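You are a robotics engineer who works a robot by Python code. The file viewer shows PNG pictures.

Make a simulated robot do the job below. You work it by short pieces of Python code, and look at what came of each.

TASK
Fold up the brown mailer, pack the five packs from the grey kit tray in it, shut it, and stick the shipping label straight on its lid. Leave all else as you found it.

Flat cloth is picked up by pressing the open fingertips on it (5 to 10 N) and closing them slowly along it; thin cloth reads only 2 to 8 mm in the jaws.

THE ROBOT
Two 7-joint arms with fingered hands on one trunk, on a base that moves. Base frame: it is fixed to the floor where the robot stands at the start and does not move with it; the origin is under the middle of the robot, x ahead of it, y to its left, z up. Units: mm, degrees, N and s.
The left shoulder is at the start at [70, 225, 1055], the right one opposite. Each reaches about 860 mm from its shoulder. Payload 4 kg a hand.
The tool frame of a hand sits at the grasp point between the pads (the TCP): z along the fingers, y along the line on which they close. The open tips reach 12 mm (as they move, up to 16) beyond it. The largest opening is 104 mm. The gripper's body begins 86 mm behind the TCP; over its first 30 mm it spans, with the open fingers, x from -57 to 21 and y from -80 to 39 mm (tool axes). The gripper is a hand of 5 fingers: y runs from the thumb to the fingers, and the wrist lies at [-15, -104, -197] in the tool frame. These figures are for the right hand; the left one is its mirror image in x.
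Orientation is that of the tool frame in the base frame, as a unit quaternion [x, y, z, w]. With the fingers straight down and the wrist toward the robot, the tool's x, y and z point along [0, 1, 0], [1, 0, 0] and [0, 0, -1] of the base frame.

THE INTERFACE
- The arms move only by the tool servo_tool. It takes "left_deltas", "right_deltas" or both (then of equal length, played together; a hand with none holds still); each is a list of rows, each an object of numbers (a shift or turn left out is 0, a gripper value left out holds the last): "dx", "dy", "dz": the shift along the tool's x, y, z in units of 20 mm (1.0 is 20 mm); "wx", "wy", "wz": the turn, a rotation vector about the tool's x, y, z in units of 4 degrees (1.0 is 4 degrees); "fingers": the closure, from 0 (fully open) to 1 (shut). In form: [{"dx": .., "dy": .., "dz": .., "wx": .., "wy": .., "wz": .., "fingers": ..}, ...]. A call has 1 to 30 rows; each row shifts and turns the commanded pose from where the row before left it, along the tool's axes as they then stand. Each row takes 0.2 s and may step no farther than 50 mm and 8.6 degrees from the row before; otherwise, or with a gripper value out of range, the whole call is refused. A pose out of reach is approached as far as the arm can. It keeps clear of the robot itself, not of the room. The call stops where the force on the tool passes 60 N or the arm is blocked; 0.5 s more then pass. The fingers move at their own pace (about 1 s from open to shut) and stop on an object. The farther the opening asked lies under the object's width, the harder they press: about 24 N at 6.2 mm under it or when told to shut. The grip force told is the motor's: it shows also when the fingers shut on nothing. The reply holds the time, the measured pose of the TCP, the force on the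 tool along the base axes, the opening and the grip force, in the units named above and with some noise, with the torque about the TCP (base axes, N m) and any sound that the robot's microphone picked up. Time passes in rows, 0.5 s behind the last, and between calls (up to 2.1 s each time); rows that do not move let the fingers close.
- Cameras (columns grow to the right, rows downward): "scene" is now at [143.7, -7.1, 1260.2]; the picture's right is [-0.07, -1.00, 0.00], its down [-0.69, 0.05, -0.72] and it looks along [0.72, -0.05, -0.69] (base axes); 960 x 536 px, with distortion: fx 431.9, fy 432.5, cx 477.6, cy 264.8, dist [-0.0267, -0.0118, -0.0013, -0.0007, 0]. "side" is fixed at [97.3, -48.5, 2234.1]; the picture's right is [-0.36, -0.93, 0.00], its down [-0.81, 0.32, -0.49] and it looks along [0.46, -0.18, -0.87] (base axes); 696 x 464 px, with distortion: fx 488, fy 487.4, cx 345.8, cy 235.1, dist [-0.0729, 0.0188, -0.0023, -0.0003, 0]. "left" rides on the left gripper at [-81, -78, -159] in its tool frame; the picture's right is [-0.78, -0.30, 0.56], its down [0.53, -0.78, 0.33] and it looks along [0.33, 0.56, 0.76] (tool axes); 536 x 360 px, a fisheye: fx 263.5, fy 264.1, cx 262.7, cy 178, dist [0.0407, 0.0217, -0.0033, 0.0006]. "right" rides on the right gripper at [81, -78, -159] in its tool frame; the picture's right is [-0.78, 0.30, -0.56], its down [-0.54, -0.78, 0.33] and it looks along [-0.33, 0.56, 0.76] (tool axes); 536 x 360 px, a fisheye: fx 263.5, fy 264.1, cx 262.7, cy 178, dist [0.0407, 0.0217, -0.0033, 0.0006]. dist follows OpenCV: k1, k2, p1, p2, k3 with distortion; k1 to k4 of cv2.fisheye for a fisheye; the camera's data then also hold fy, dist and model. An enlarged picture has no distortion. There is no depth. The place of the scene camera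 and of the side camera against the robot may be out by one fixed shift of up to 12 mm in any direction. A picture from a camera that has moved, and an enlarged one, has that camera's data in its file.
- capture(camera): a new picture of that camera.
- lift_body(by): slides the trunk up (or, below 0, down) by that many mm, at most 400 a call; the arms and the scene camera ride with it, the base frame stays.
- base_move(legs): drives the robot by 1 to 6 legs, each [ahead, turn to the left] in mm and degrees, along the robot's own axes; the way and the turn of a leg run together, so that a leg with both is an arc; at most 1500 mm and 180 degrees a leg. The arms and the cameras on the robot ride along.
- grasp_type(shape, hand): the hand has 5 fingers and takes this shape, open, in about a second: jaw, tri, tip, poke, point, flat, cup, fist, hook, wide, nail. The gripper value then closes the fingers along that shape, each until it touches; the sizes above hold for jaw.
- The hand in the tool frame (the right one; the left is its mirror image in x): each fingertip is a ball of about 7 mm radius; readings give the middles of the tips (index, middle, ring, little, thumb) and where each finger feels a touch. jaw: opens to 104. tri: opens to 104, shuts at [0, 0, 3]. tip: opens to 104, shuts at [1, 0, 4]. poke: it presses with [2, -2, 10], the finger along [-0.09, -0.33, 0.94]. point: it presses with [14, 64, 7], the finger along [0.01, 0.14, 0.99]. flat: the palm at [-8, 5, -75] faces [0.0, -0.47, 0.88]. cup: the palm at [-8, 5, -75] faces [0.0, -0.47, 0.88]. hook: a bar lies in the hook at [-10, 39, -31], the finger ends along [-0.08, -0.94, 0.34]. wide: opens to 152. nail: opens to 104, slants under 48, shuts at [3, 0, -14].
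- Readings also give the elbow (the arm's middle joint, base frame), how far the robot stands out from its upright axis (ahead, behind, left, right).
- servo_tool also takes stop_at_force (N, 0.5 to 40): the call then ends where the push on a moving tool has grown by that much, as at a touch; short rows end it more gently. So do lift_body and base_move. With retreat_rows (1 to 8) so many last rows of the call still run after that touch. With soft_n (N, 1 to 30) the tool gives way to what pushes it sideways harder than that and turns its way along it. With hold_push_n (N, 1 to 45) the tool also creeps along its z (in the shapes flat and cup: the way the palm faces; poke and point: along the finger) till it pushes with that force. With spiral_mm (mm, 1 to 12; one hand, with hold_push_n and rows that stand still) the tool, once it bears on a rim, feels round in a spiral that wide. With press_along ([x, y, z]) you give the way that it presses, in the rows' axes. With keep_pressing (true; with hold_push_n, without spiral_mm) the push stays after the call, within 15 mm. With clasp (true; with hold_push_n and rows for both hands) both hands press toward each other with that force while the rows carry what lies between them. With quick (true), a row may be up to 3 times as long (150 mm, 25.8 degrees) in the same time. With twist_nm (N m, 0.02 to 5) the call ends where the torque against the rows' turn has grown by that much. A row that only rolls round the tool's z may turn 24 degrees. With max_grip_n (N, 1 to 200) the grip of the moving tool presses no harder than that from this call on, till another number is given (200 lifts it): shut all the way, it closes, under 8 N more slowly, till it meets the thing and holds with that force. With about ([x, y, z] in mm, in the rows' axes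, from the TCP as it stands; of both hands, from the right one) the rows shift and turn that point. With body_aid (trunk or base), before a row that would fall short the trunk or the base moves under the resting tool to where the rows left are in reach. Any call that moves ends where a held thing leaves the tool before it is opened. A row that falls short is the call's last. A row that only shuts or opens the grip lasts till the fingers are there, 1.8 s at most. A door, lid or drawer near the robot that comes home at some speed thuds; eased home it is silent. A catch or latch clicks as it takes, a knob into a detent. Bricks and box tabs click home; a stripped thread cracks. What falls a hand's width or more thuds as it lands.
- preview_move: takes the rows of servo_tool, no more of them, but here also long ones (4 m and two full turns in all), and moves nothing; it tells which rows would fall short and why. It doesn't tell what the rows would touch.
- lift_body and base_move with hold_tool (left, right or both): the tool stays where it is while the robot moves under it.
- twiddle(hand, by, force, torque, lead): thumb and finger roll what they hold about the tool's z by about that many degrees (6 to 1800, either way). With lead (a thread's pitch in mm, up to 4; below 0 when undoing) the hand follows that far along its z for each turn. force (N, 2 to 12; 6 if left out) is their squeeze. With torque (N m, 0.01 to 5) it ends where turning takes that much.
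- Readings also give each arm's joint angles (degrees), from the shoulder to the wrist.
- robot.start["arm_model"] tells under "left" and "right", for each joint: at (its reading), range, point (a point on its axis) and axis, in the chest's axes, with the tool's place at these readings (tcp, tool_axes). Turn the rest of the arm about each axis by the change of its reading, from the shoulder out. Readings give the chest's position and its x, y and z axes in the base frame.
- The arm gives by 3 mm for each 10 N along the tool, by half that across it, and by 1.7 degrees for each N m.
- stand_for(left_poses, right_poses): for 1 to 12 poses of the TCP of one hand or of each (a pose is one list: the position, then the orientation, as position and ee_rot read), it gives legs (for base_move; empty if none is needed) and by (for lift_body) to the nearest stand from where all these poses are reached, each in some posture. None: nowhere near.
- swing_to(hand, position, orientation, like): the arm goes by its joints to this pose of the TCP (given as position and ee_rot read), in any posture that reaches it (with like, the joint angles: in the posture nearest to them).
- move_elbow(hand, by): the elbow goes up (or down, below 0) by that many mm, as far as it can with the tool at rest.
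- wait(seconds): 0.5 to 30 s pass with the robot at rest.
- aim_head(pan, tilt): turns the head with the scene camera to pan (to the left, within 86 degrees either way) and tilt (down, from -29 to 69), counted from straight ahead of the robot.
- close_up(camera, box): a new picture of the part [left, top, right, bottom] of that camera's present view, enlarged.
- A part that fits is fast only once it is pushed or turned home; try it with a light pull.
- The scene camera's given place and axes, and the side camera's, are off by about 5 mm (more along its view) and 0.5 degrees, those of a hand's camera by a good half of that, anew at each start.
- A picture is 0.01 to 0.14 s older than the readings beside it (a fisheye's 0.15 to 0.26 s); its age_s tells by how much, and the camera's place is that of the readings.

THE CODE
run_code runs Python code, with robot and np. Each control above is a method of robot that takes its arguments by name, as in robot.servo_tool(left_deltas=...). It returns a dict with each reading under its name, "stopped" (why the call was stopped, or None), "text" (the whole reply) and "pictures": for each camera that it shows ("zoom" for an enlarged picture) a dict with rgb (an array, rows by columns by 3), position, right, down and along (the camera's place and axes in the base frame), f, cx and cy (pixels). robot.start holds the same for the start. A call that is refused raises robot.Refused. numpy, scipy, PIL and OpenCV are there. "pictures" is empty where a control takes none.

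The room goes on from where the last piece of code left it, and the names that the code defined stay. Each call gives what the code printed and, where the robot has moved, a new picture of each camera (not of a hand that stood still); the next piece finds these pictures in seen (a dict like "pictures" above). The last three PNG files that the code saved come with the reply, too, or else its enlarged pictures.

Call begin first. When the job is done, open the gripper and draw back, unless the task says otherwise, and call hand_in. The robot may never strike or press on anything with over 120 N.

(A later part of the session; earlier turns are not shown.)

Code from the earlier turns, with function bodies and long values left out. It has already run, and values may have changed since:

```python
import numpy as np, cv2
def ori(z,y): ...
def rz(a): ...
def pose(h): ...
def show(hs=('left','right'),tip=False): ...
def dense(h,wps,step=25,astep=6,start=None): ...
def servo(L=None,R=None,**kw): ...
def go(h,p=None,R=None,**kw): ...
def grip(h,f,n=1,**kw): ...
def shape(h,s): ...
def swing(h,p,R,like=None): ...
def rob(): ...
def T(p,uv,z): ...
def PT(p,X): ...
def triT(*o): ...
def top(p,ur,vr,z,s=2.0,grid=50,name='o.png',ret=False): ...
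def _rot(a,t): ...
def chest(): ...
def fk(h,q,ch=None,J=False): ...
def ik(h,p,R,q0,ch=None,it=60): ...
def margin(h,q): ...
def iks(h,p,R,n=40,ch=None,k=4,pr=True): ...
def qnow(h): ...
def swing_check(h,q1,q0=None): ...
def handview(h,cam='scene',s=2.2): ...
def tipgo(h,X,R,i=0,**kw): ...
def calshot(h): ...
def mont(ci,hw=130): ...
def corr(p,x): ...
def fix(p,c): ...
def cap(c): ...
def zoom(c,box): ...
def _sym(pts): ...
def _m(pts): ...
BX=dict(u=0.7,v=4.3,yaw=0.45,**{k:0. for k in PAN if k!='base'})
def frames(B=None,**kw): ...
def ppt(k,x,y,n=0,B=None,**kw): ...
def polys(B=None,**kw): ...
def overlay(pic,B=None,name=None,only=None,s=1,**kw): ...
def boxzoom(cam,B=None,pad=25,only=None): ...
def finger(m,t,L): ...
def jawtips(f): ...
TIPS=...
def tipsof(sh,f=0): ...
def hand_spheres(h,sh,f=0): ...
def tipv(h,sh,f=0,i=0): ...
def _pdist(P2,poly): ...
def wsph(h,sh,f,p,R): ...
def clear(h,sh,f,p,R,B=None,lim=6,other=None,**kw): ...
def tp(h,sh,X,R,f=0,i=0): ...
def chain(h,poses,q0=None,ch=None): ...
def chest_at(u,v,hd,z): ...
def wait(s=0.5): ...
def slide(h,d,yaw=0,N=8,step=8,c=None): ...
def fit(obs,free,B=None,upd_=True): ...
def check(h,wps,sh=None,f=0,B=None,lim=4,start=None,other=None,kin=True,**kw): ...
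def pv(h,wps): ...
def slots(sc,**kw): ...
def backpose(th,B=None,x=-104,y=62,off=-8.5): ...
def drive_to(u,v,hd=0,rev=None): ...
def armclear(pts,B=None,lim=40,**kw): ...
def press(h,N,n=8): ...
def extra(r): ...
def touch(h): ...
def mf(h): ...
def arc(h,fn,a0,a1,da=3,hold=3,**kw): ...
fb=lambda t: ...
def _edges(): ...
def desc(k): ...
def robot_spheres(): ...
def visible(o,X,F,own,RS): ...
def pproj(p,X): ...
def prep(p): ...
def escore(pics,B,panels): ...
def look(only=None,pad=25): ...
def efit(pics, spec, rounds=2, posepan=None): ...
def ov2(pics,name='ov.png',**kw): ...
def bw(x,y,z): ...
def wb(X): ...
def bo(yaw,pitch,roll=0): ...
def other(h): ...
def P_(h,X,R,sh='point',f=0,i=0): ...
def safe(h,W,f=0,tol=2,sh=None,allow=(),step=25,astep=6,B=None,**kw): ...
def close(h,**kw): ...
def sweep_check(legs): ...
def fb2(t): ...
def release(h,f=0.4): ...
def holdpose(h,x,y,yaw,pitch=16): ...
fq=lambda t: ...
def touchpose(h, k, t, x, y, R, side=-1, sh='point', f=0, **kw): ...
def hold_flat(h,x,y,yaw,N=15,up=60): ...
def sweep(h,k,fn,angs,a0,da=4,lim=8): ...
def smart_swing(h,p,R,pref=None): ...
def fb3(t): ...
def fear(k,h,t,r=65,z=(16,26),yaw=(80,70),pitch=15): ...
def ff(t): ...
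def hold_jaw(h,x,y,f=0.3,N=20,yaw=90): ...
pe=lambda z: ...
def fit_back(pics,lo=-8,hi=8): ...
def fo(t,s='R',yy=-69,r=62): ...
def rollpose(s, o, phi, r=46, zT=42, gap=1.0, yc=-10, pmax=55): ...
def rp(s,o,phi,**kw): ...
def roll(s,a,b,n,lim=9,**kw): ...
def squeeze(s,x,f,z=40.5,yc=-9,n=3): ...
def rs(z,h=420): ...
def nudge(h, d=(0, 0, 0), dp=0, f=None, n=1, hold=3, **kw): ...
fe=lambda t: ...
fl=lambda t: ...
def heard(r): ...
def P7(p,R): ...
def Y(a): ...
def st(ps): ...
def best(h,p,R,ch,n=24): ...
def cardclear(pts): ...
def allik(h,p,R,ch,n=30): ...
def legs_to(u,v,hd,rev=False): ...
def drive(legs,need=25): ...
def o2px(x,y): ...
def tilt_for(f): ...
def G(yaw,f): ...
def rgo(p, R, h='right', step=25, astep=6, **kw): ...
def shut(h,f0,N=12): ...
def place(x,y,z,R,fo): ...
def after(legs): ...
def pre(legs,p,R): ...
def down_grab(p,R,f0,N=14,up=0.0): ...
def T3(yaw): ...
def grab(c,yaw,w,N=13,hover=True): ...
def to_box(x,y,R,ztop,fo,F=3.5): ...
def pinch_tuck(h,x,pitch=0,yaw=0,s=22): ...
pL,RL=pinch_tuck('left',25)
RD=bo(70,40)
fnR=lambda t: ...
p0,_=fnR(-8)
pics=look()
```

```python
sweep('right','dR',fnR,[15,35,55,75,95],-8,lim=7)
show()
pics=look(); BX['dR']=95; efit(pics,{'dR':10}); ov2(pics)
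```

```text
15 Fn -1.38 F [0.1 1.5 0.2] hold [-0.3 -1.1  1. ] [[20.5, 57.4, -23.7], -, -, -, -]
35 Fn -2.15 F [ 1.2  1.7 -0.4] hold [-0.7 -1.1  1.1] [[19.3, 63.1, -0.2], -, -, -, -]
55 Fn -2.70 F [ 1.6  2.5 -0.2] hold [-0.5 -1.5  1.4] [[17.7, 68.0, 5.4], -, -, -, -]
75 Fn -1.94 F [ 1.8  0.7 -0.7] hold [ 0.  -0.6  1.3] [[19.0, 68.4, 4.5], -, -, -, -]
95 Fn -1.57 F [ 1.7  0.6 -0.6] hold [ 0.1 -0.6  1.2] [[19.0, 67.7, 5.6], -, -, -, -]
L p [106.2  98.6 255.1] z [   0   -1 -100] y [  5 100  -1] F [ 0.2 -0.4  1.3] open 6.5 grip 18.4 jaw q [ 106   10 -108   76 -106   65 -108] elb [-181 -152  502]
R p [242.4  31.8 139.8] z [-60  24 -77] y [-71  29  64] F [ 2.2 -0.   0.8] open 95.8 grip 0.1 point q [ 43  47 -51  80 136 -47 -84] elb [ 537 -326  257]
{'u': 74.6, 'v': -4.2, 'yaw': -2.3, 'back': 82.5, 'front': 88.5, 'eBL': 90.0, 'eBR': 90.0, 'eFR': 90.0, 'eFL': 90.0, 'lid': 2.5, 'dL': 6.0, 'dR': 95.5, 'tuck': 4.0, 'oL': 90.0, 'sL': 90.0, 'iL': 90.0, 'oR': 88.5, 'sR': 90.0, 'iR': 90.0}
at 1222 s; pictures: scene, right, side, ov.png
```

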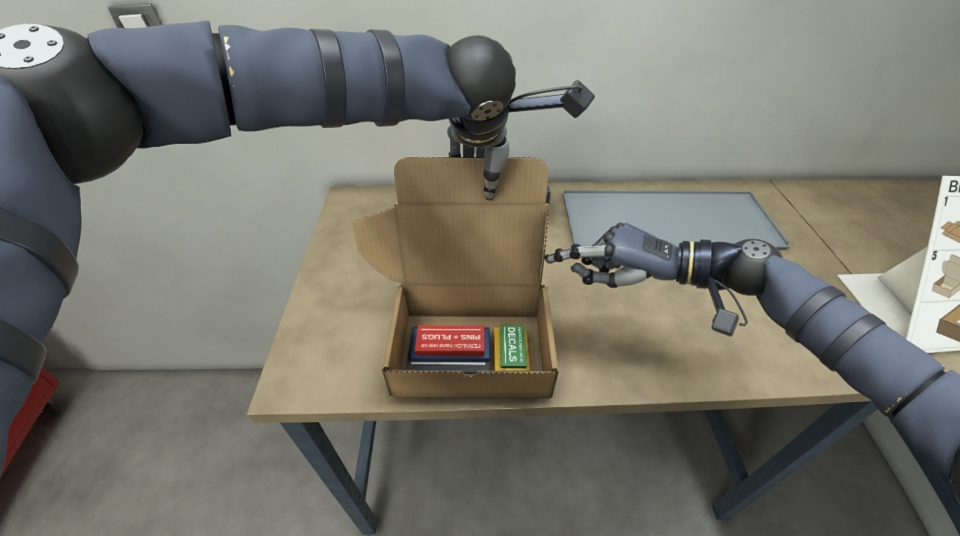

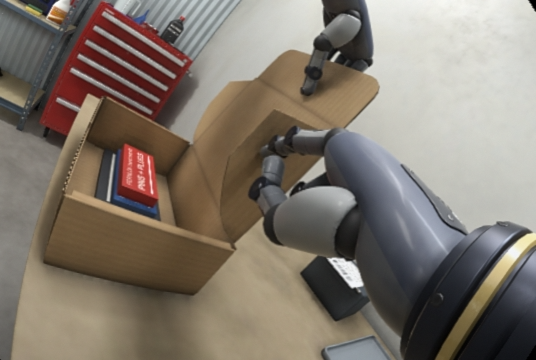

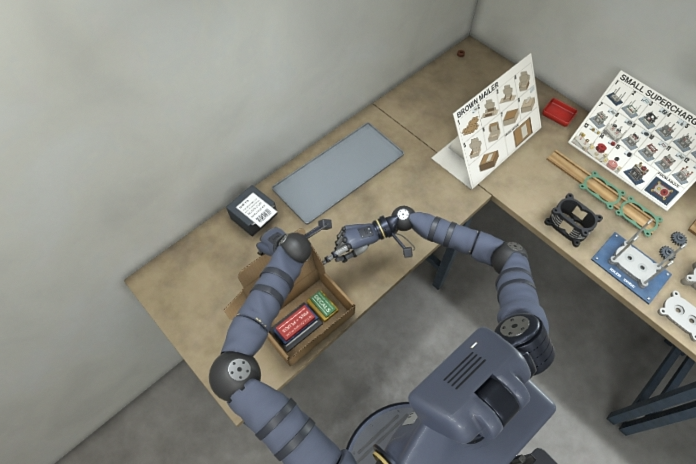

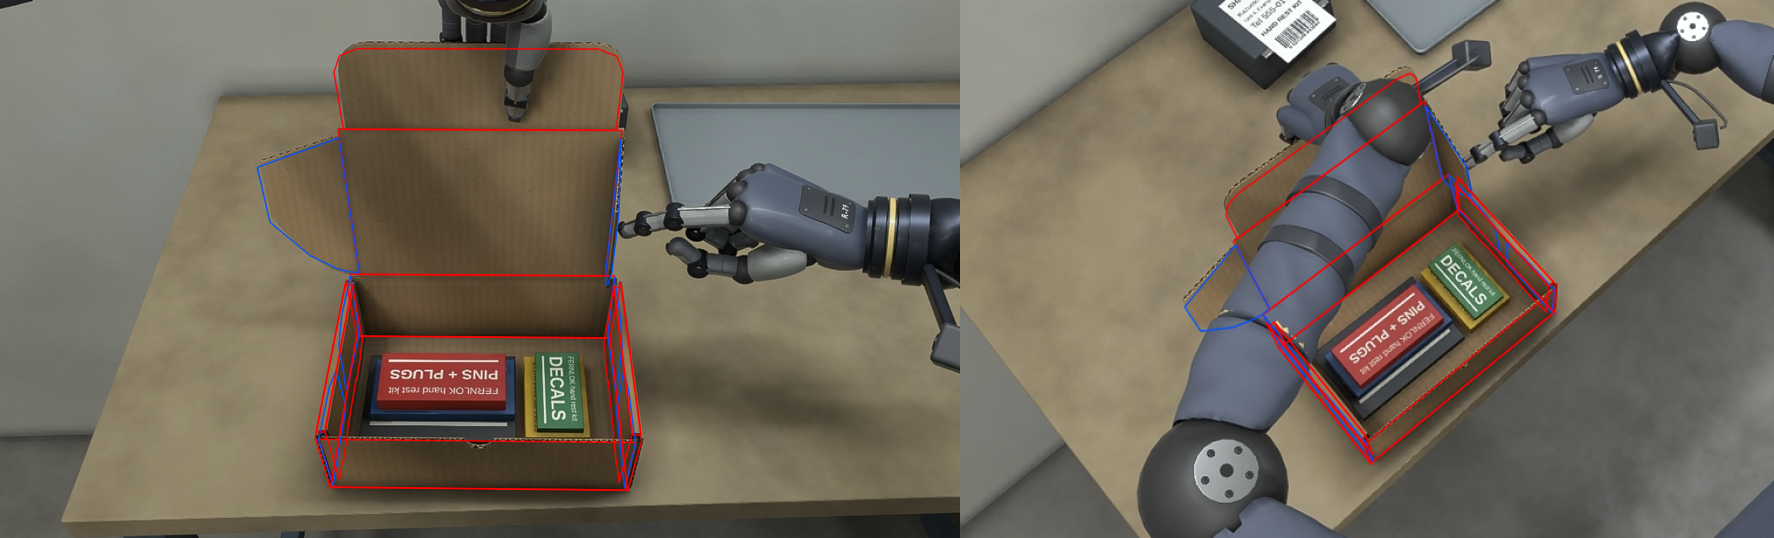

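```python
sweep('right','dR',fnR,[80,65,45],95,lim=7)
safe('right',[(pose('right')[0]+[70,-40,20],RD)],B=dict(BX,dR=60),allow=('dR',))
BX['dR']=62; pics=look(); efit(pics,{'dR':20}); ov2(pics)
```

```text
80 Fn -0.95 F [ 1.  -0.3 -0.1] hold [ 0.2 -0.4  1.1] [[17.0, 68.6, 4.7], -, -, -, -]
65 Fn -0.26 F [ 0.2  0.1 -0.3] hold [ 0.1 -0.2  0.9] -
45 Fn -0.18 F [0.  0.2 0. ] hold [0.2 0.  1.1] -
check right 9 {} ik err 0 margin 21
  preview: every row is in reach
{'u': 74.6, 'v': -4.2, 'yaw': -2.3, 'back': 82.5, 'front': 88.5, 'eBL': 90.0, 'eBR': 90.0, 'eFR': 90.0, 'eFL': 90.0, 'lid': 2.5, 'dL': 6.0, 'dR': 59.5, 'tuck': 4.0, 'oL': 90.0, 'sL': 90.0, 'iL': 90.0, 'oR': 88.5, 'sR': 90.0, 'iR': 90.0}
at 1228 s; pictures: scene, right, side, ov.png
```

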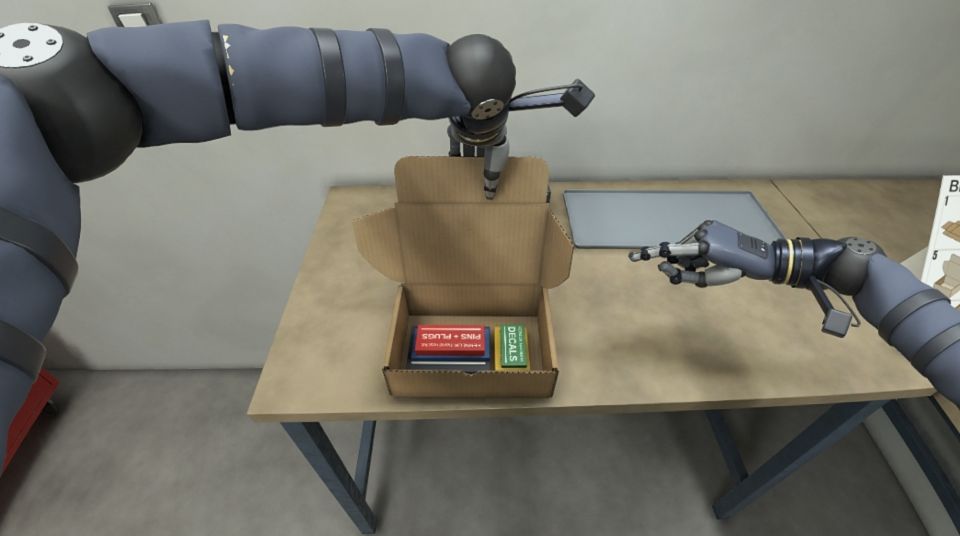

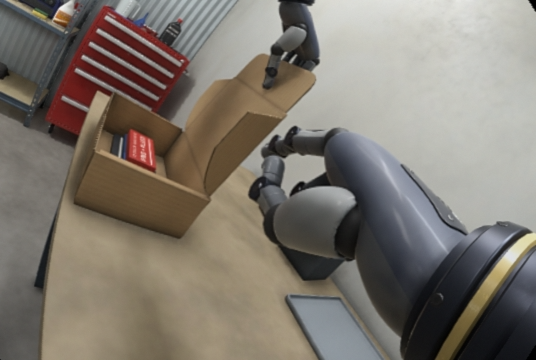

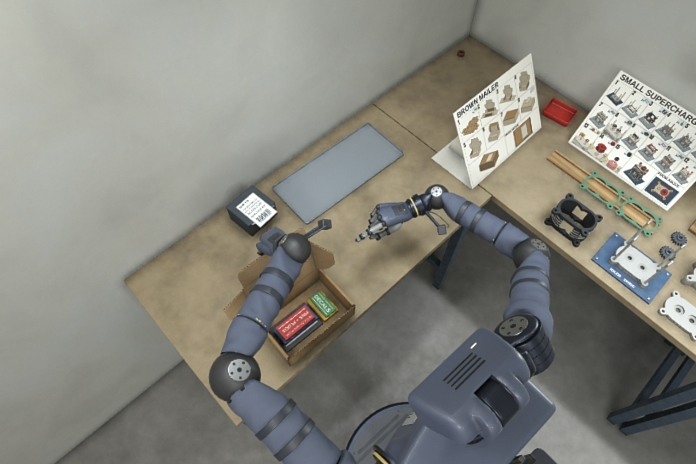

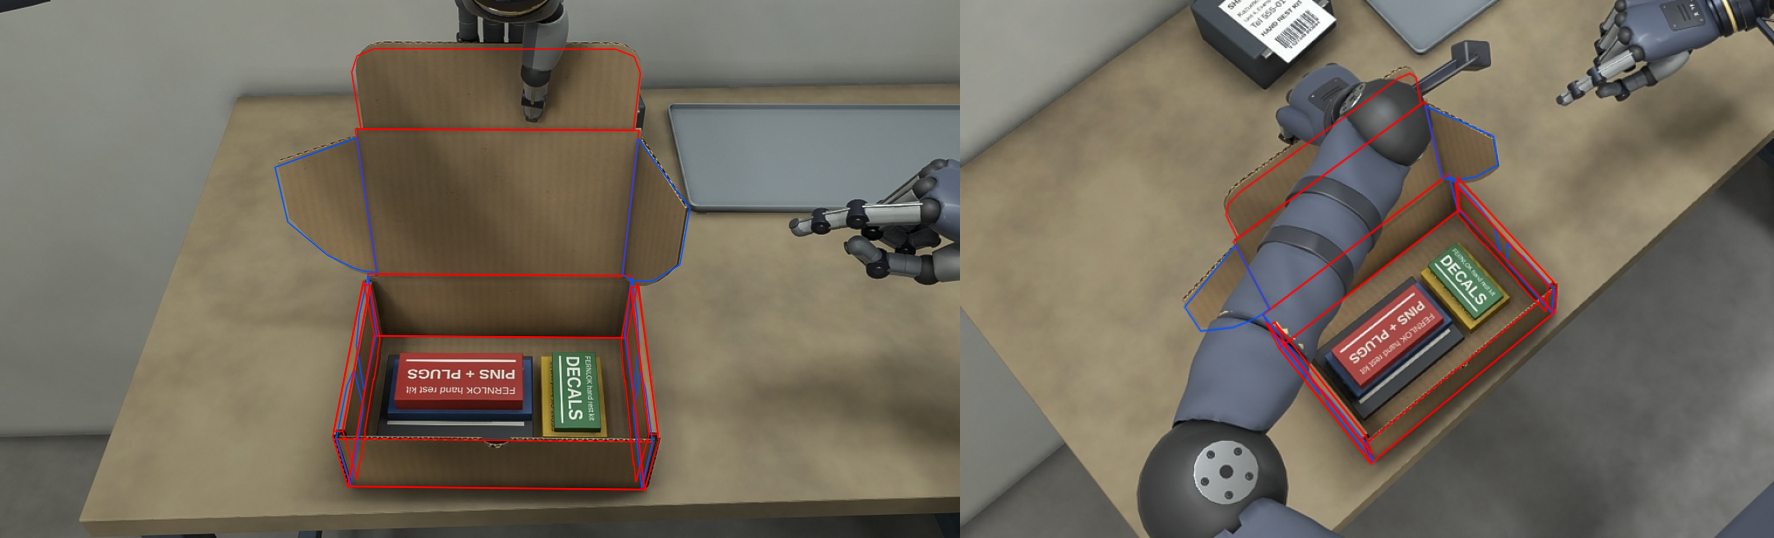

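```python
release('left',0.62)
safe('left',[(pose('left')[0]+[0,0,80],RL),(bw(-200,40,320),bo(-20,5)),(bw(-300,40,210),bo(-55,25))],f=0.62,step=25,allow=('tuck',)); shape('left','point'); show('left')
shape('right','jaw'); grip('right',0.65,3)
pR,RR_=pinch_tuck('right',-25)
safe('right',[(bw(250,40,320),bo(25,10)),(pR+[0,0,80],RR_)],f=0.65); show('right')
pics=look(); efit(pics,{'pose':3,'lid':6,'tuck':6,'dL':6})
```

```text
check left 47 {} ik err 83 margin 0
  preview: left hand would fall short: row 4, 5 (row 4: joint 7 at its end (1 is at the shoulder); short by 21.0 mm and 6.0 degrees; another posture of the arm reaches the last pose; with body_aid the robot looks for a place from which the rows are in reach)
Traceback (most recent call last):
  File "code148", line 2, in <module>
    safe('left',[(pose('left')[0]+[0,0,80],RL),(bw(-200,40,320),bo(-20,5)),(bw(-300,40,210),bo(-55,25))],f=0.62,step=25,allow=('tuck',)); shape('left','point'); show('left')
    ~~~~^^^^^^^^^^^^^^^^^^^^^^^^^^^^^^^^^^^^^^^^^^^^^^^^^^^^^^^^^^^^^^^^^^^^^^^^^^^^^^^^^^^^^^^^^^^^^^^^^^^^^^^^^^^^^^^^^^^^^^^^^^^^^^^^
  File "code41", line 12, in safe
    assert ok and not bad,bad
           ^^^^^^^^^^^^^^
AssertionError: {}
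at 1230 s; pictures: scene, left, side
```

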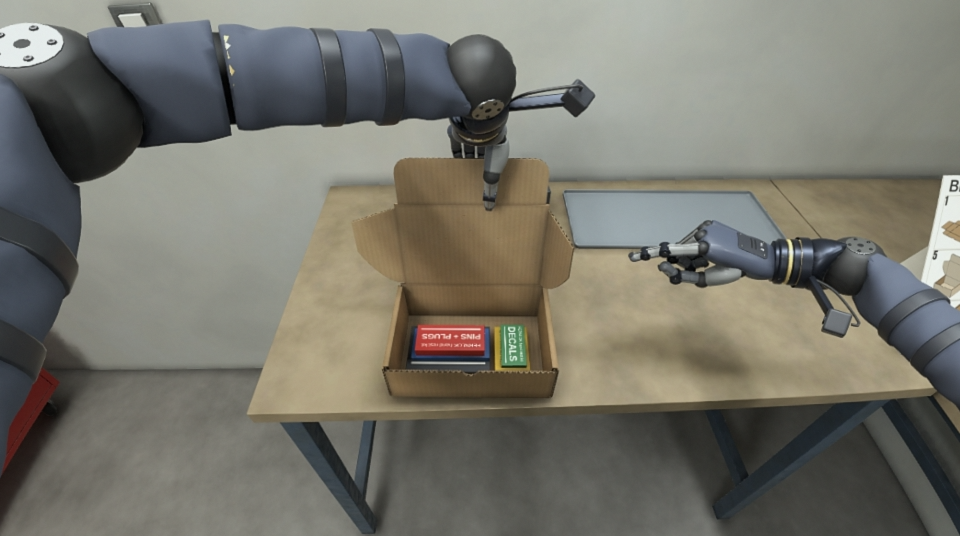

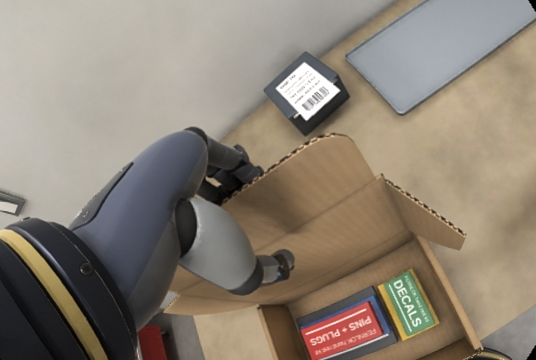

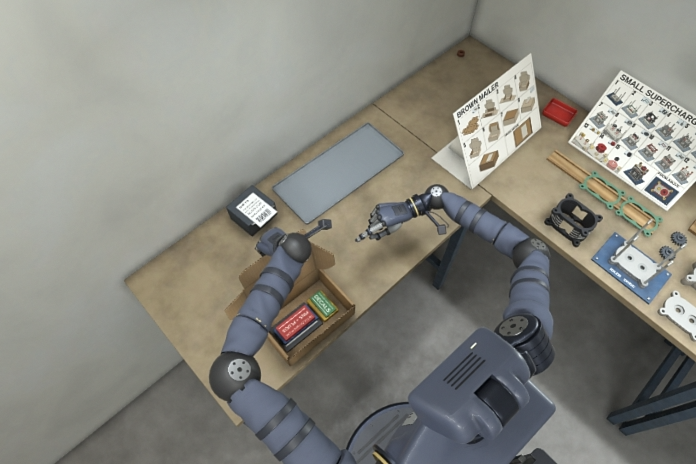

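```python
safe('left',[(pose('left')[0]+[0,0,80],RL),(bw(-200,20,330),bo(-10,5)),(bw(-330,-40,290),bo(-15,10))],f=0.62,step=25,allow=('tuck',)); show('left')
smart_swing('left',bw(-350,0,220),bo(-60,30),pref=np.array([54,45,-51,70,135,-55,-80])); show('left')
```

```text
check left 48 {} ik err 0 margin 16
  preview: every row is in reach
L p [-257.8  -29.8  291.8] z [  5  17 -98] y [30 94 18] F [ 1.   0.7 -0.8] open 39.8 grip 0.1 jaw q [ 117   85 -109  120 -102   51 -156] elb [-477 -420  434]
swing [ 56.   1. 219.] [ 56.  75. -61.  81. -31.  57.  99.]
L p [-275.3    9.5  219.5] z [ 44  23 -87] y [77 40 50] F [0.1 0.6 1.6] open 39.8 grip 0.0 jaw q [ 57  76 -62  82 -31  57  99] elb [-464 -375  371]
at 1240 s; pictures: scene, left, side
```

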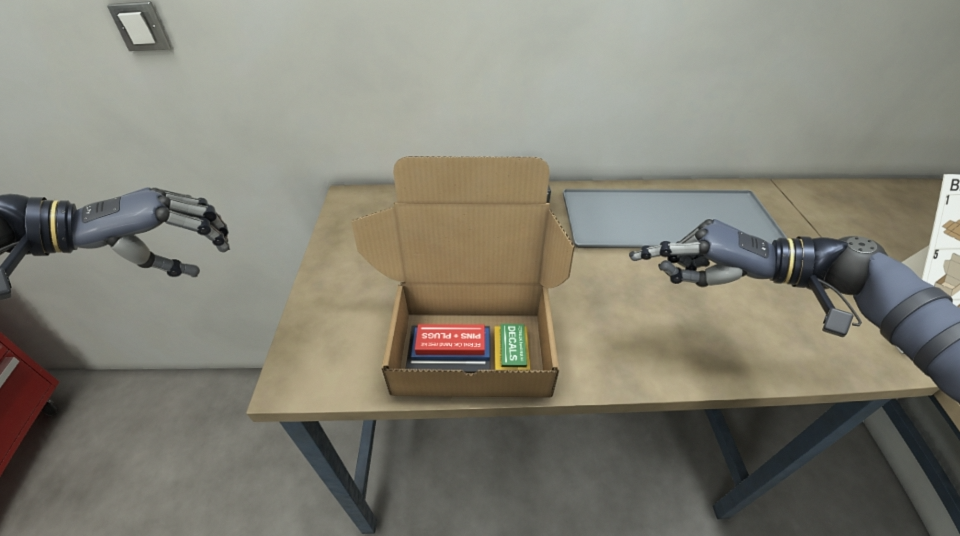

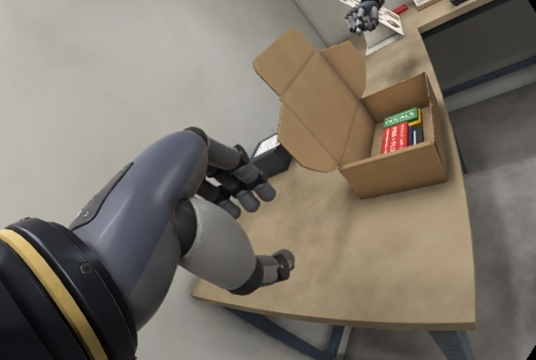

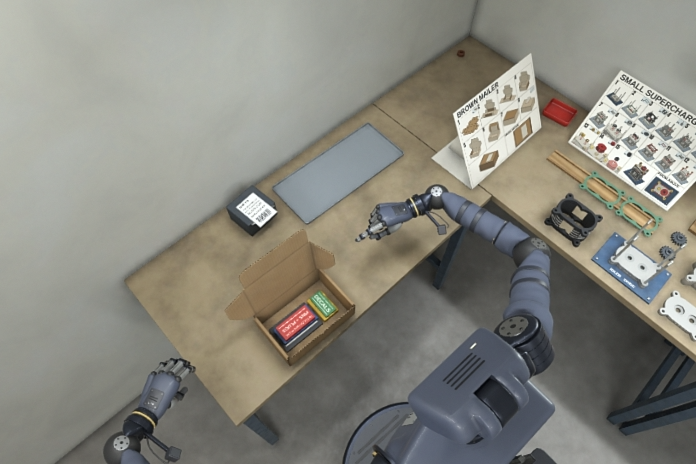

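```python
shape('left','point'); shape('right','jaw'); grip('right',0.65,3)
pics=look(); efit(pics,{'pose':3,'lid':6,'tuck':6,'dL':6})
pR,RR_=pinch_tuck('right',-25)
safe('right',[(bw(250,30,320),bo(25,10)),(pR+[0,0,80],RR_),(pR,RR_)],f=0.65,step=20)
servo(R=[{'fingers':f} for f in (0.75,0.85,0.92,1.0)]+[{}]*3,max_grip_n=18); show('right'); print(touch('right'),mf('right'))
RDL=bo(-70,40)
fnL=lambda t: touchpose('left','dL',t,100,52,RDL)
p0,_=fnL(-10)
safe('left',[(p0+[-70,-10,10],RDL),(p0,RDL)],step=20); show('left')
```

```text
{'u': 74.4, 'v': -4.0, 'yaw': -2.2, 'back': 82.5, 'front': 88.5, 'eBL': 90.0, 'eBR': 90.0, 'eFR': 90.0, 'eFL': 90.0, 'lid': 5.5, 'dL': 0.5, 'dR': 59.5, 'tuck': -5.0, 'oL': 90.0, 'sL': 90.0, 'iL': 90.0, 'oR': 88.5, 'sR': 90.0, 'iR': 90.0}
check right 54 {} ik err 0 margin 20
  preview: every row is in reach
R p [ 51.9  96.8 253.4] z [  0 -13 -99] y [  4  99 -13] F [ 0.2 -0.3  0. ] open 0.0 grip 18.1 jaw q [ 90   5 -80  66  60 -84  61] elb [ 317 -157  416]
[[6.6, -0.2, 4.2], [-11.0, 0.5, 3.0], [-27.0, 0.4, 0.7], [-42.8, -0.5, -11.2], [-0.2, -2.6, 0.9]] [ 0.1 -0.1 -0. ]
check left 23 {} ik err 0 margin 35
  preview: every row is in reach
L p [-133.2  122.3  134.7] z [ 61  20 -77] y [73 24 64] F [-0.4  0.5  0.5] open 0.0 grip 0.1 point q [ 59  39 -62  44 -31  66  83] elb [-338 -230  287]
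at 1257 s; pictures: scene, right, left, side, 1164_zoom.png, 1166_zoom.png
```

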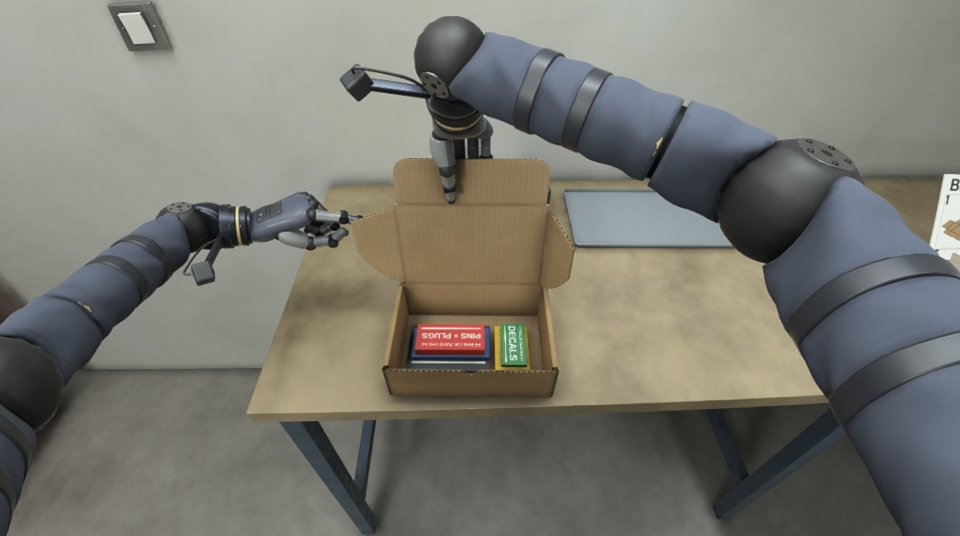

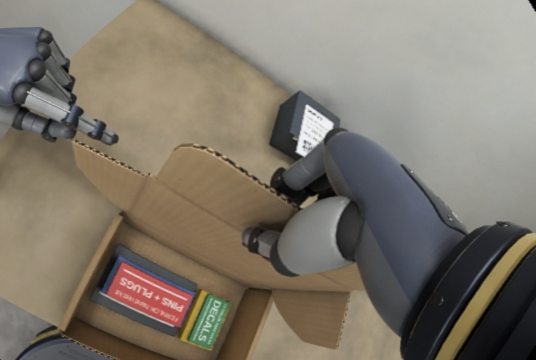

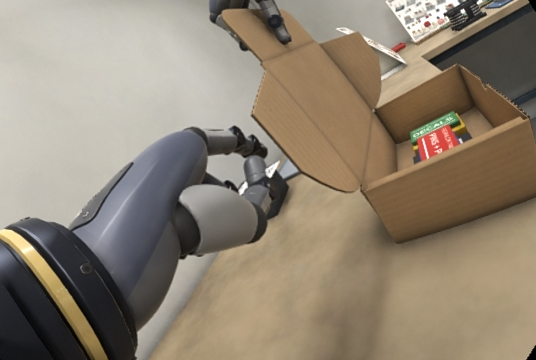

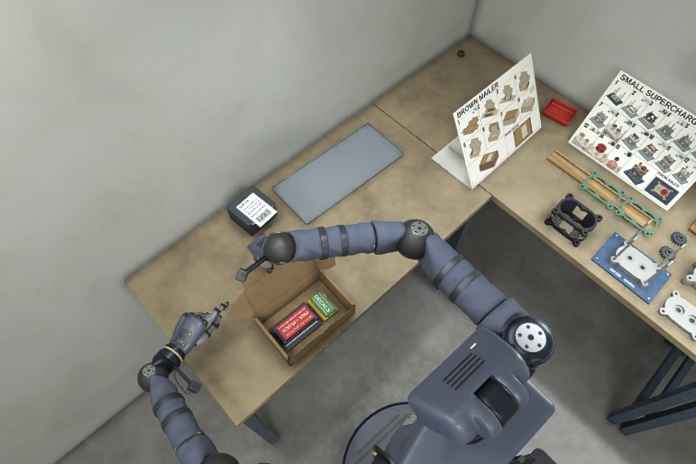

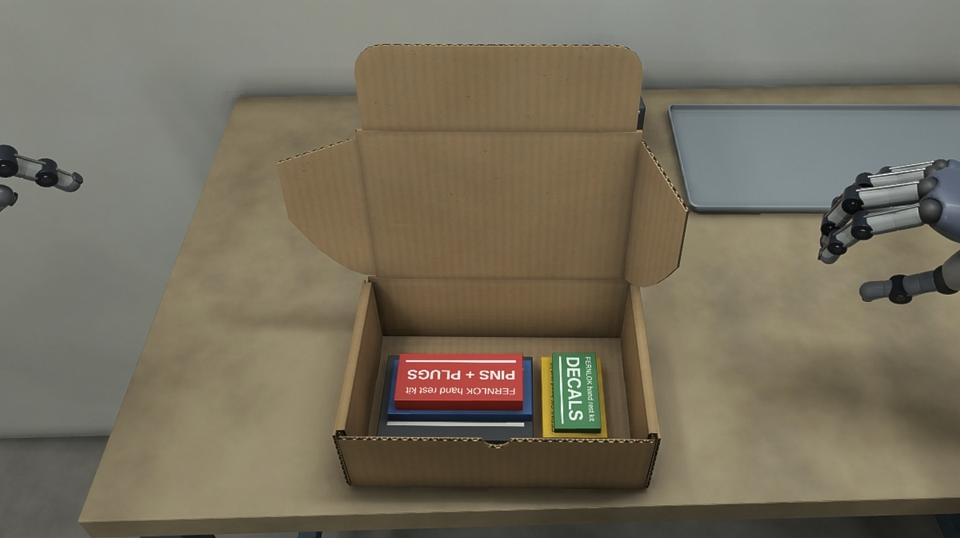

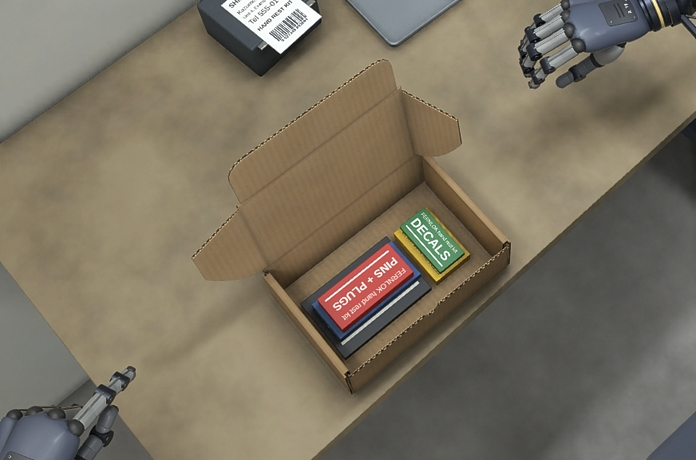

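```python
sweep('left','dL',fnL,[15,40,70,95,70,45],-10,lim=7)
safe('left',[(pose('left')[0]+[-70,-40,20],RDL)],B=dict(BX,dL=60),allow=('dL',))
release('right',0.62)
safe('right',[(pose('right')[0]+[0,0,80],RR_),(bw(230,40,330),bo(30,10))],f=0.62,allow=('tuck',)); show()
BX['dL']=60; pics=look(); efit(pics,{'pose':3,'back':4,'lid':6,'tuck':8,'dL':12,'dR':6}); ov2(pics)
```

```text
15 Fn -1.43 F [-0.   1.5  0.1] hold [ 1.3 -1.2 -0.1] [[-20.1, 60.3, -18.0], -, -, -, -]
40 Fn -2.33 F [-0.9  2.3 -0.4] hold [ 1.8 -1.2  0.2] [[-19.1, 66.4, 3.5], -, -, -, -]
70 Fn -2.01 F [-1.5  1.7 -0.4] hold [ 1.8 -1.4  0.4] [[-18.0, 67.6, 4.3], -, -, -, -]
95 Fn -2.06 F [-2.1 -0.2 -0.7] hold [ 1.7 -0.3 -0.1] [[-19.2, 68.9, 5.3], -, -, -, -]
70 Fn -0.50 F [-0.3  0.6  0.5] hold [-0.3  0.1  0.1] [[-19.6, 68.6, 5.3], -, -, -, -]
45 Fn -0.08 F [0.2 0.3 0.3] hold [-0.7  0.   0.2] -
check left 9 {} ik err 0 margin 53
  preview: every row is in reach
check right 35 {} ik err 0 margin 26
  preview: every row is in reach
L p [-201.    22.6  155.7] z [ 61  20 -76] y [73 24 64] F [-0.   0.2  0.8] open 96.1 grip 0.1 point q [ 46  61 -56  72 -26  62  84] elb [-426 -327  310]
R p [305.7  29.9 332.7] z [ -8  16 -98] y [-46  87  18] F [1.2 0.1 0.1] open 37.5 grip 0.0 jaw q [ 82  58 -64 105  77 -64  17] elb [ 576 -309  402]
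{'u': 74.5, 'v': -4.2, 'yaw': -2.2, 'back': 82.5, 'front': 88.5, 'eBL': 90.0, 'eBR': 90.0, 'eFR': 90.0, 'eFL': 90.0, 'lid': 6.5, 'dL': 60.0, 'dR': 60.0, 'tuck': -9.5, 'oL': 90.0, 'sL': 90.0, 'iL': 90.0, 'oR': 88.5, 'sR': 90.0, 'iR': 90.0}
at 1278 s; pictures: scene, right, left, side, ov.png
```

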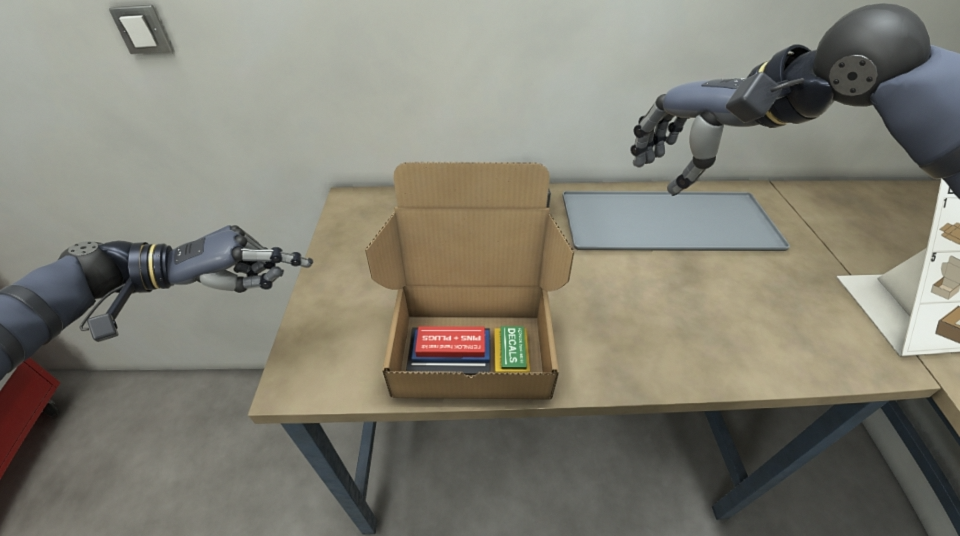

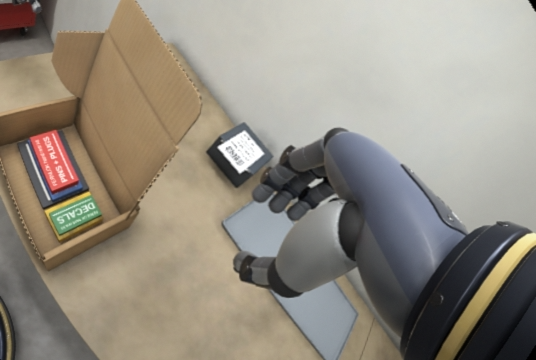

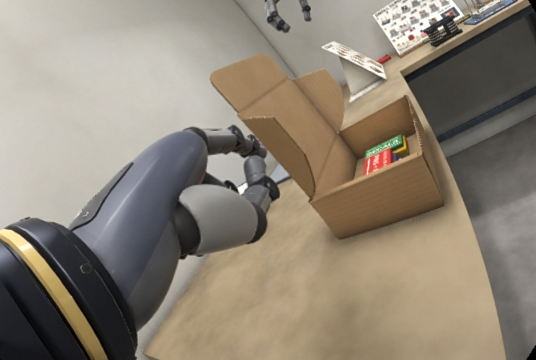

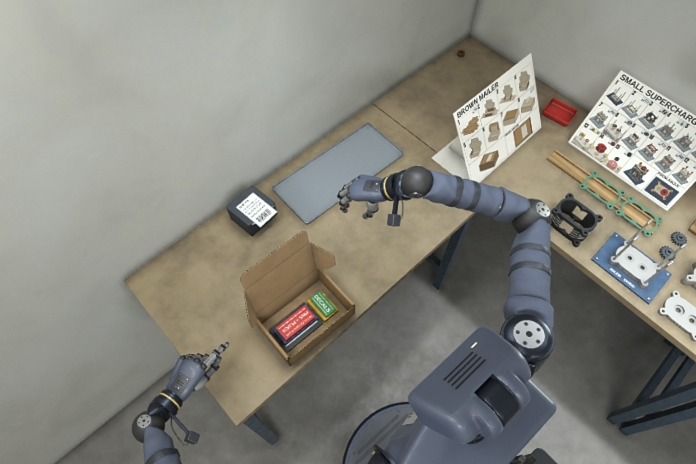

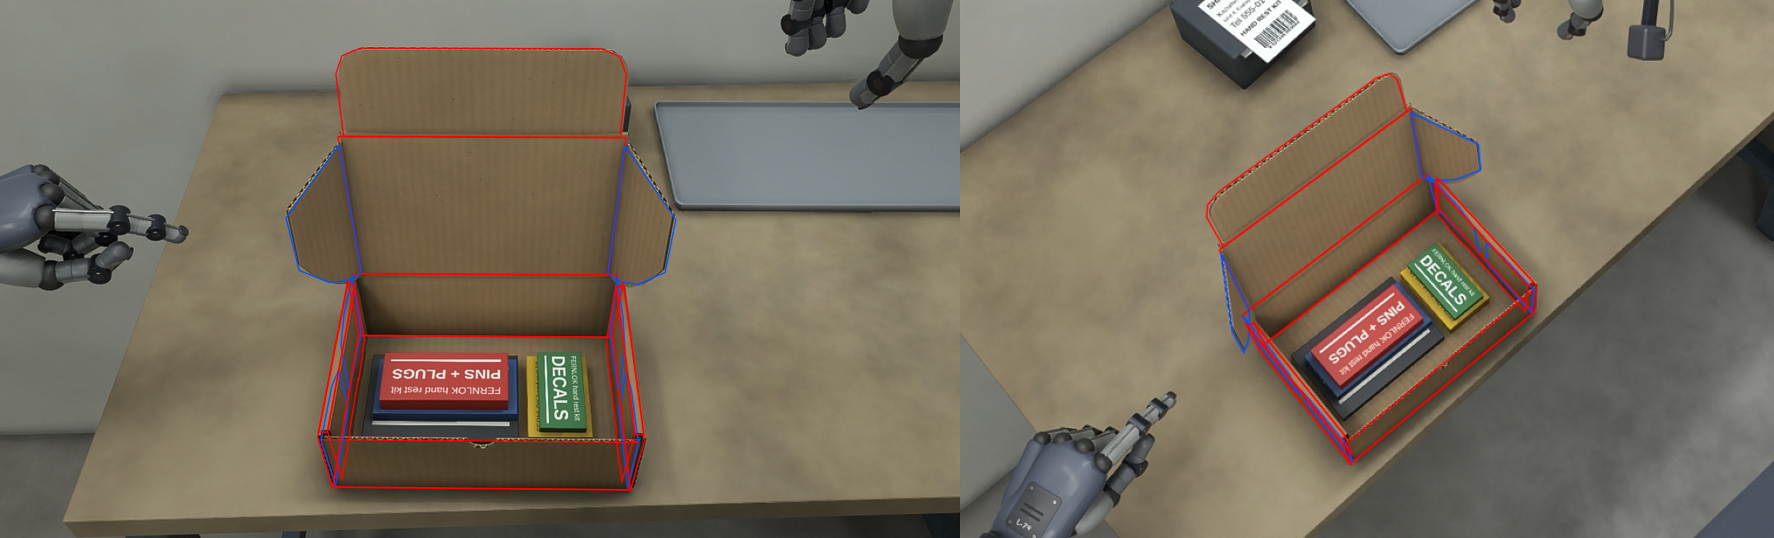

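```python
BX.update(lid=3.5,tuck=-1)
shape('right','point')
def ssup(a): return float(np.interp(a,[0,40,70,100],[135,133,118,102]))
for (ly,lp) in ((-35,55),(-30,65),(-45,60)):
    RS_=bo(ly,lp); out=[]
    for a in (0,40,70,102):
        p,R=P_('left',ppt('lid',-5,ssup(a),9.5),RS_); c=clear('left','point',0,p,R,lim=14,tuck=a); c.pop('lid',None); b=best('left',p,R,chest(),n=8)
        out.append((a,c,b and b[0]))
    print('L',ly,lp,out)
RS_=bo(-35,58)
for (yy,pp_) in ((60,20),(75,20),(45,15),(75,35),(60,5)):
    out=[]
    for a in (-10,40,70,102):
        pl,_=P_('left',ppt('lid',-5,ssup(a),9.5),RS_)
        p,R=touchpose('right','tuck',a,5,54,bo(yy,pp_)); c=clear('right','point',0,p,R,lim=14,other=('left','point',0,pl,RS_),tuck=a); b=best('right',p,R,chest(),n=8)
        out.append((a,c,b and b[0]))
    print('R',yy,pp_,out)
```

```text
L -35 55 [(0, {}, 12), (40, {}, 13), (70, {}, 14), (102, {}, 15)]
L -30 65 [(0, {}, 29), (40, {}, 29), (70, {'oL': ('cuff', 12.3), 'sL': ('cuff', 12.1), 'iL': ('cuff', 12.3)}, 51), (102, {'front': ('wrist', 9.4), 'eFL': ('cuff', -1.1), 'oL': ('cuff', -3.5), 'sL': ('cuff', -3.9), 'iL': ('cuff', -3.5)}, 51)]
L -45 60 [(0, {'dL': ('palm', -5.8)}, 54), (40, {'dL': ('palm', -5.8)}, 55), (70, {'dL': ('palm', -5.8)}, 13), (102, {'dL': ('palm', -5.6)}, 12)]
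R 60 20 [(-10, {'tuck': ('thumb1', 0.2)}, 38), (40, {'tuck': ('middle2', 0.3)}, 48), (70, {'tuck': ('indextip', 0.5)}, 44), (102, {'tuck': ('indextip', 0.5)}, 43)]
R 75 20 [(-10, {'tuck': ('thumb1', 0.2)}, 36), (40, {'tuck': ('thumb3', 0.0)}, 41), (70, {'tuck': ('indextip', 0.5)}, 40), (102, {'tuck': ('indextip', 0.5)}, 38)]
R 45 15 [(-10, {'tuck': ('thumb1', -0.1)}, 40), (40, {'tuck': ('middle1', -0.4)}, 39), (70, {'tuck': ('indextip', 0.5)}, 34), (102, {'tuck': ('indextip', 0.5)}, 33)]
R 75 35 [(-10, {'tuck': ('thumb1', 0.3)}, 32), (40, {'tuck': ('thumb1', 0.1)}, 38), (70, {'tuck': ('middle2', 0.3)}, 36), (102, {'tuck': ('ring2', 0.3)}, 32)]
R 60 5 [(-10, {'tuck': ('thumb2', 0.1)}, 40), (40, {'tuck': ('indextip', 0.5)}, 2), (70, {'tuck': ('indextip', 0.5)}, 0), (102, {'tuck': ('indextip', 0.5)}, 41)]
at 1280 s; pictures: scene, right, side
```

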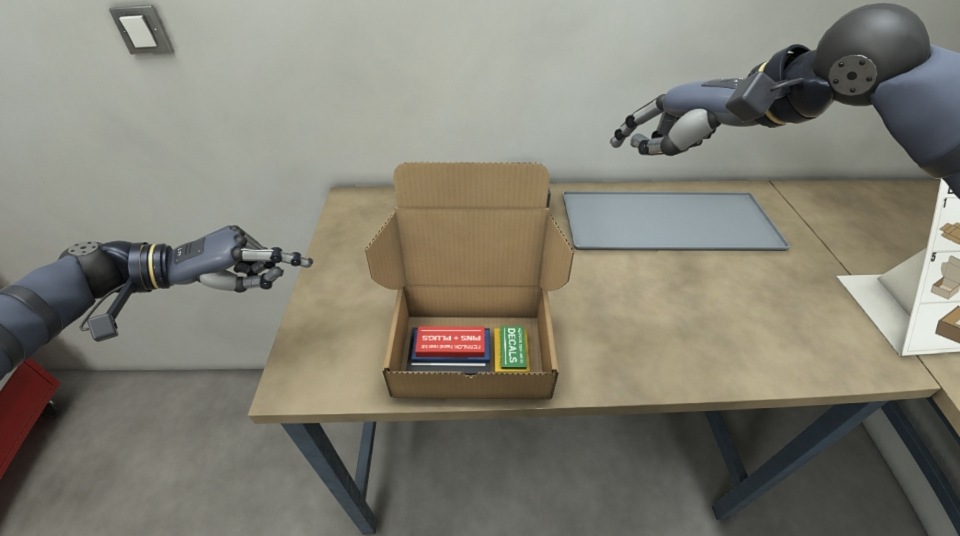

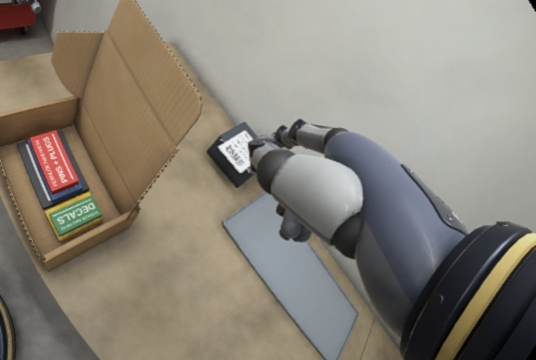

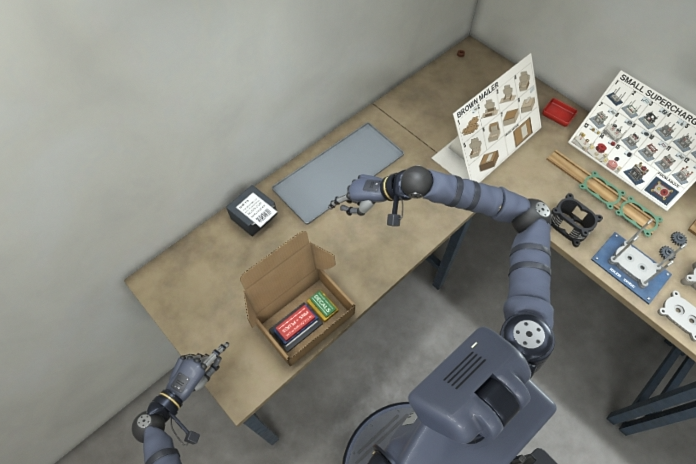

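```python
print(TIPS['poke'])
RS_=bo(-33,55)
fnS=lambda a: P_('left',ppt('lid',-5,ssup(a),9.5),RS_)
WL=[(fnS(0)[0]+rz(BX['yaw'])@[-170,-190,30],bo(-45,50)),(fnS(0)[0]+rz(BX['yaw'])@[-20,-90,10],RS_),(fnS(0)[0]+rz(BX['yaw'])@[0,-12,0],RS_)]
check('left',WL,lim=20); pv('left',WL)
cl=chain('left',dense('left',WL+[fnS(40),fnS(102)],15,5)); print(min(x[1] for x in cl),cl[-1][2].round(),cl[-1][3].round(),armclear(fk('left',cl[-1][2])[2]))
for (yy,pp_) in ((20,10),(35,15),(45,25),(30,30)):
    out=[]; R=bo(yy,pp_); P=[]
    for a in (-12,15,40,70,102):
        p,R=touchpose('right','tuck',a,5,54,R,sh='poke'); c=clear('right','poke',0,p,R,lim=14,other=('left','point',0,*fnS(a)),tuck=a); P.append((p,R))
        out.append((a,c))
    cr=chain('right',dense('right',P,15,5)); print('R',yy,pp_,out,round(min(x[1] for x in cr)))
```

```text
[[  1.9   1.    3.3]
 [ -9.5  -3.9 -41.7]
 [-24.8  -7.9 -48.9]
 [-37.5  -7.7 -55.7]
 [ 13.4   0.6 -36.8]]
check left 44 {'lid': ('indextip', 13.5, 43)} ik err 0 margin 17
  preview: every row is in reach
17.124935394152644 [ 14.  21. -30.  97.  48.  -7. -22.] [-259. -375.  125.] {}
R 20 10 [(-12, {'tuck': ('thumb2', -0.6)}), (15, {'tuck': ('indextip', 0.5)}), (40, {'tuck': ('indextip', 0.5)}), (70, {'tuck': ('indextip', 0.5)}), (102, {'tuck': ('indextip', 0.5), 'other': ('indextip/index1', 38.6)})] 37
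R 35 15 [(-12, {'tuck': ('thumb1', -0.2)}), (15, {'tuck': ('indextip', 0.5)}), (40, {'tuck': ('indextip', 0.5)}), (70, {'tuck': ('indextip', 0.5)}), (102, {'tuck': ('indextip', 0.5), 'other': ('indextip/index1', 38.6)})] 40
R 45 25 [(-12, {'tuck': ('thumb1', 0.2)}), (15, {'tuck': ('thumb2', -0.8)}), (40, {'tuck': ('indextip', 0.5)}), (70, {'tuck': ('indextip', 0.5)}), (102, {'tuck': ('indextip', 0.5), 'other': ('indextip/index1', 38.6)})] 38
R 30 30 [(-12, {'tuck': ('thumb1', 0.3)}), (15, {'tuck': ('thumb2', -0.1)}), (40, {'tuck': ('indextip', 0.5)}), (70, {'tuck': ('indextip', 0.5)}), (102, {'tuck': ('indextip', 0.5), 'other': ('indextip/index1', 38.6)})] 32
at 1280 s; pictures: scene, side
```

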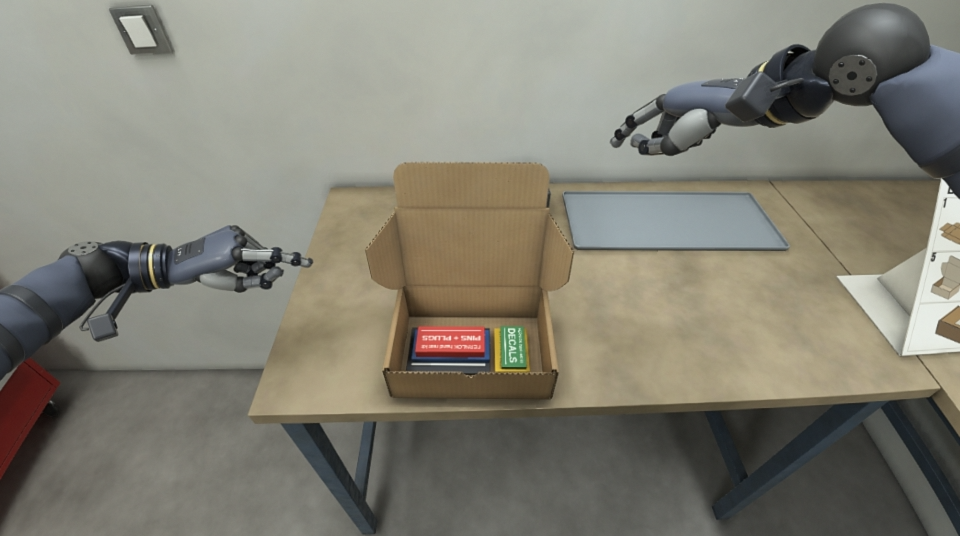

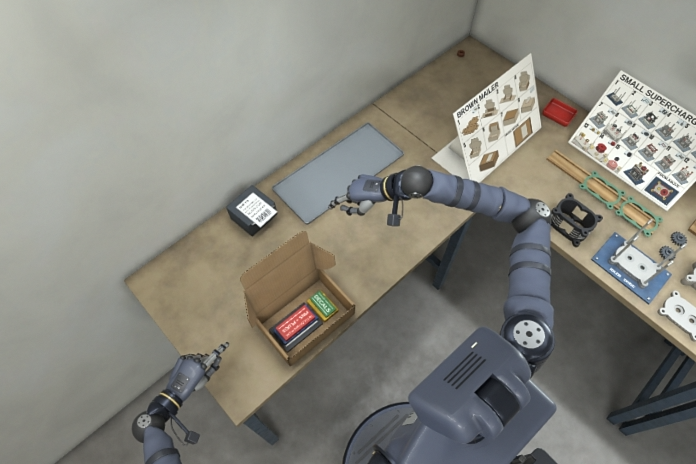

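```python
shape('right','poke')
fnT=lambda a: touchpose('right','tuck',a,0,56,bo(25,float(np.interp(a,[0,60],[0,15]))),sh='poke')
print([(a,clear('right','poke',0,*fnT(a),lim=10,tuck=a)) for a in (-12,-5,5,20)])
safe('left',WL,step=25); go('left',*fnS(0),step=4); show('left')
p0,R0=fnT(-12)
safe('right',[(p0+[40,0,45],R0),(p0+[0,0,40],R0),(p0,R0)],step=20); show('right')
pics=look(); ov2(pics)
```

```text
[(-12, {'tuck': ('index3', 0.3)}), (-5, {'tuck': ('indextip', 0.5)}), (5, {'tuck': ('indextip', 0.5)}), (20, {'tuck': ('indextip', 0.5)})]
check left 44 {} ik err 0 margin 17
  preview: every row is in reach
L p [ 39.8  65.7 159. ] z [ 47  67 -57] y [33 47 82] F [-0.4 -0.8  0.2] open 96.1 grip 0.2 point q [ 13  14 -21 101  50 -18 -30] elb [-226 -380  112]
check right 30 {'tuck': ('thumb2', 2.7, 29)} ik err 0 margin 36
  preview: every row is in reach
R p [ 78.6 119.2 289.4] z [   0    0 -100] y [-39  92   0] F [ 0.2 -0.6 -0.3] open 0.3 grip 0.0 poke q [ 90  14 -78  71  66 -70  33] elb [ 367 -163  424]
at 1291 s; pictures: scene, right, left, side, ov.png
```

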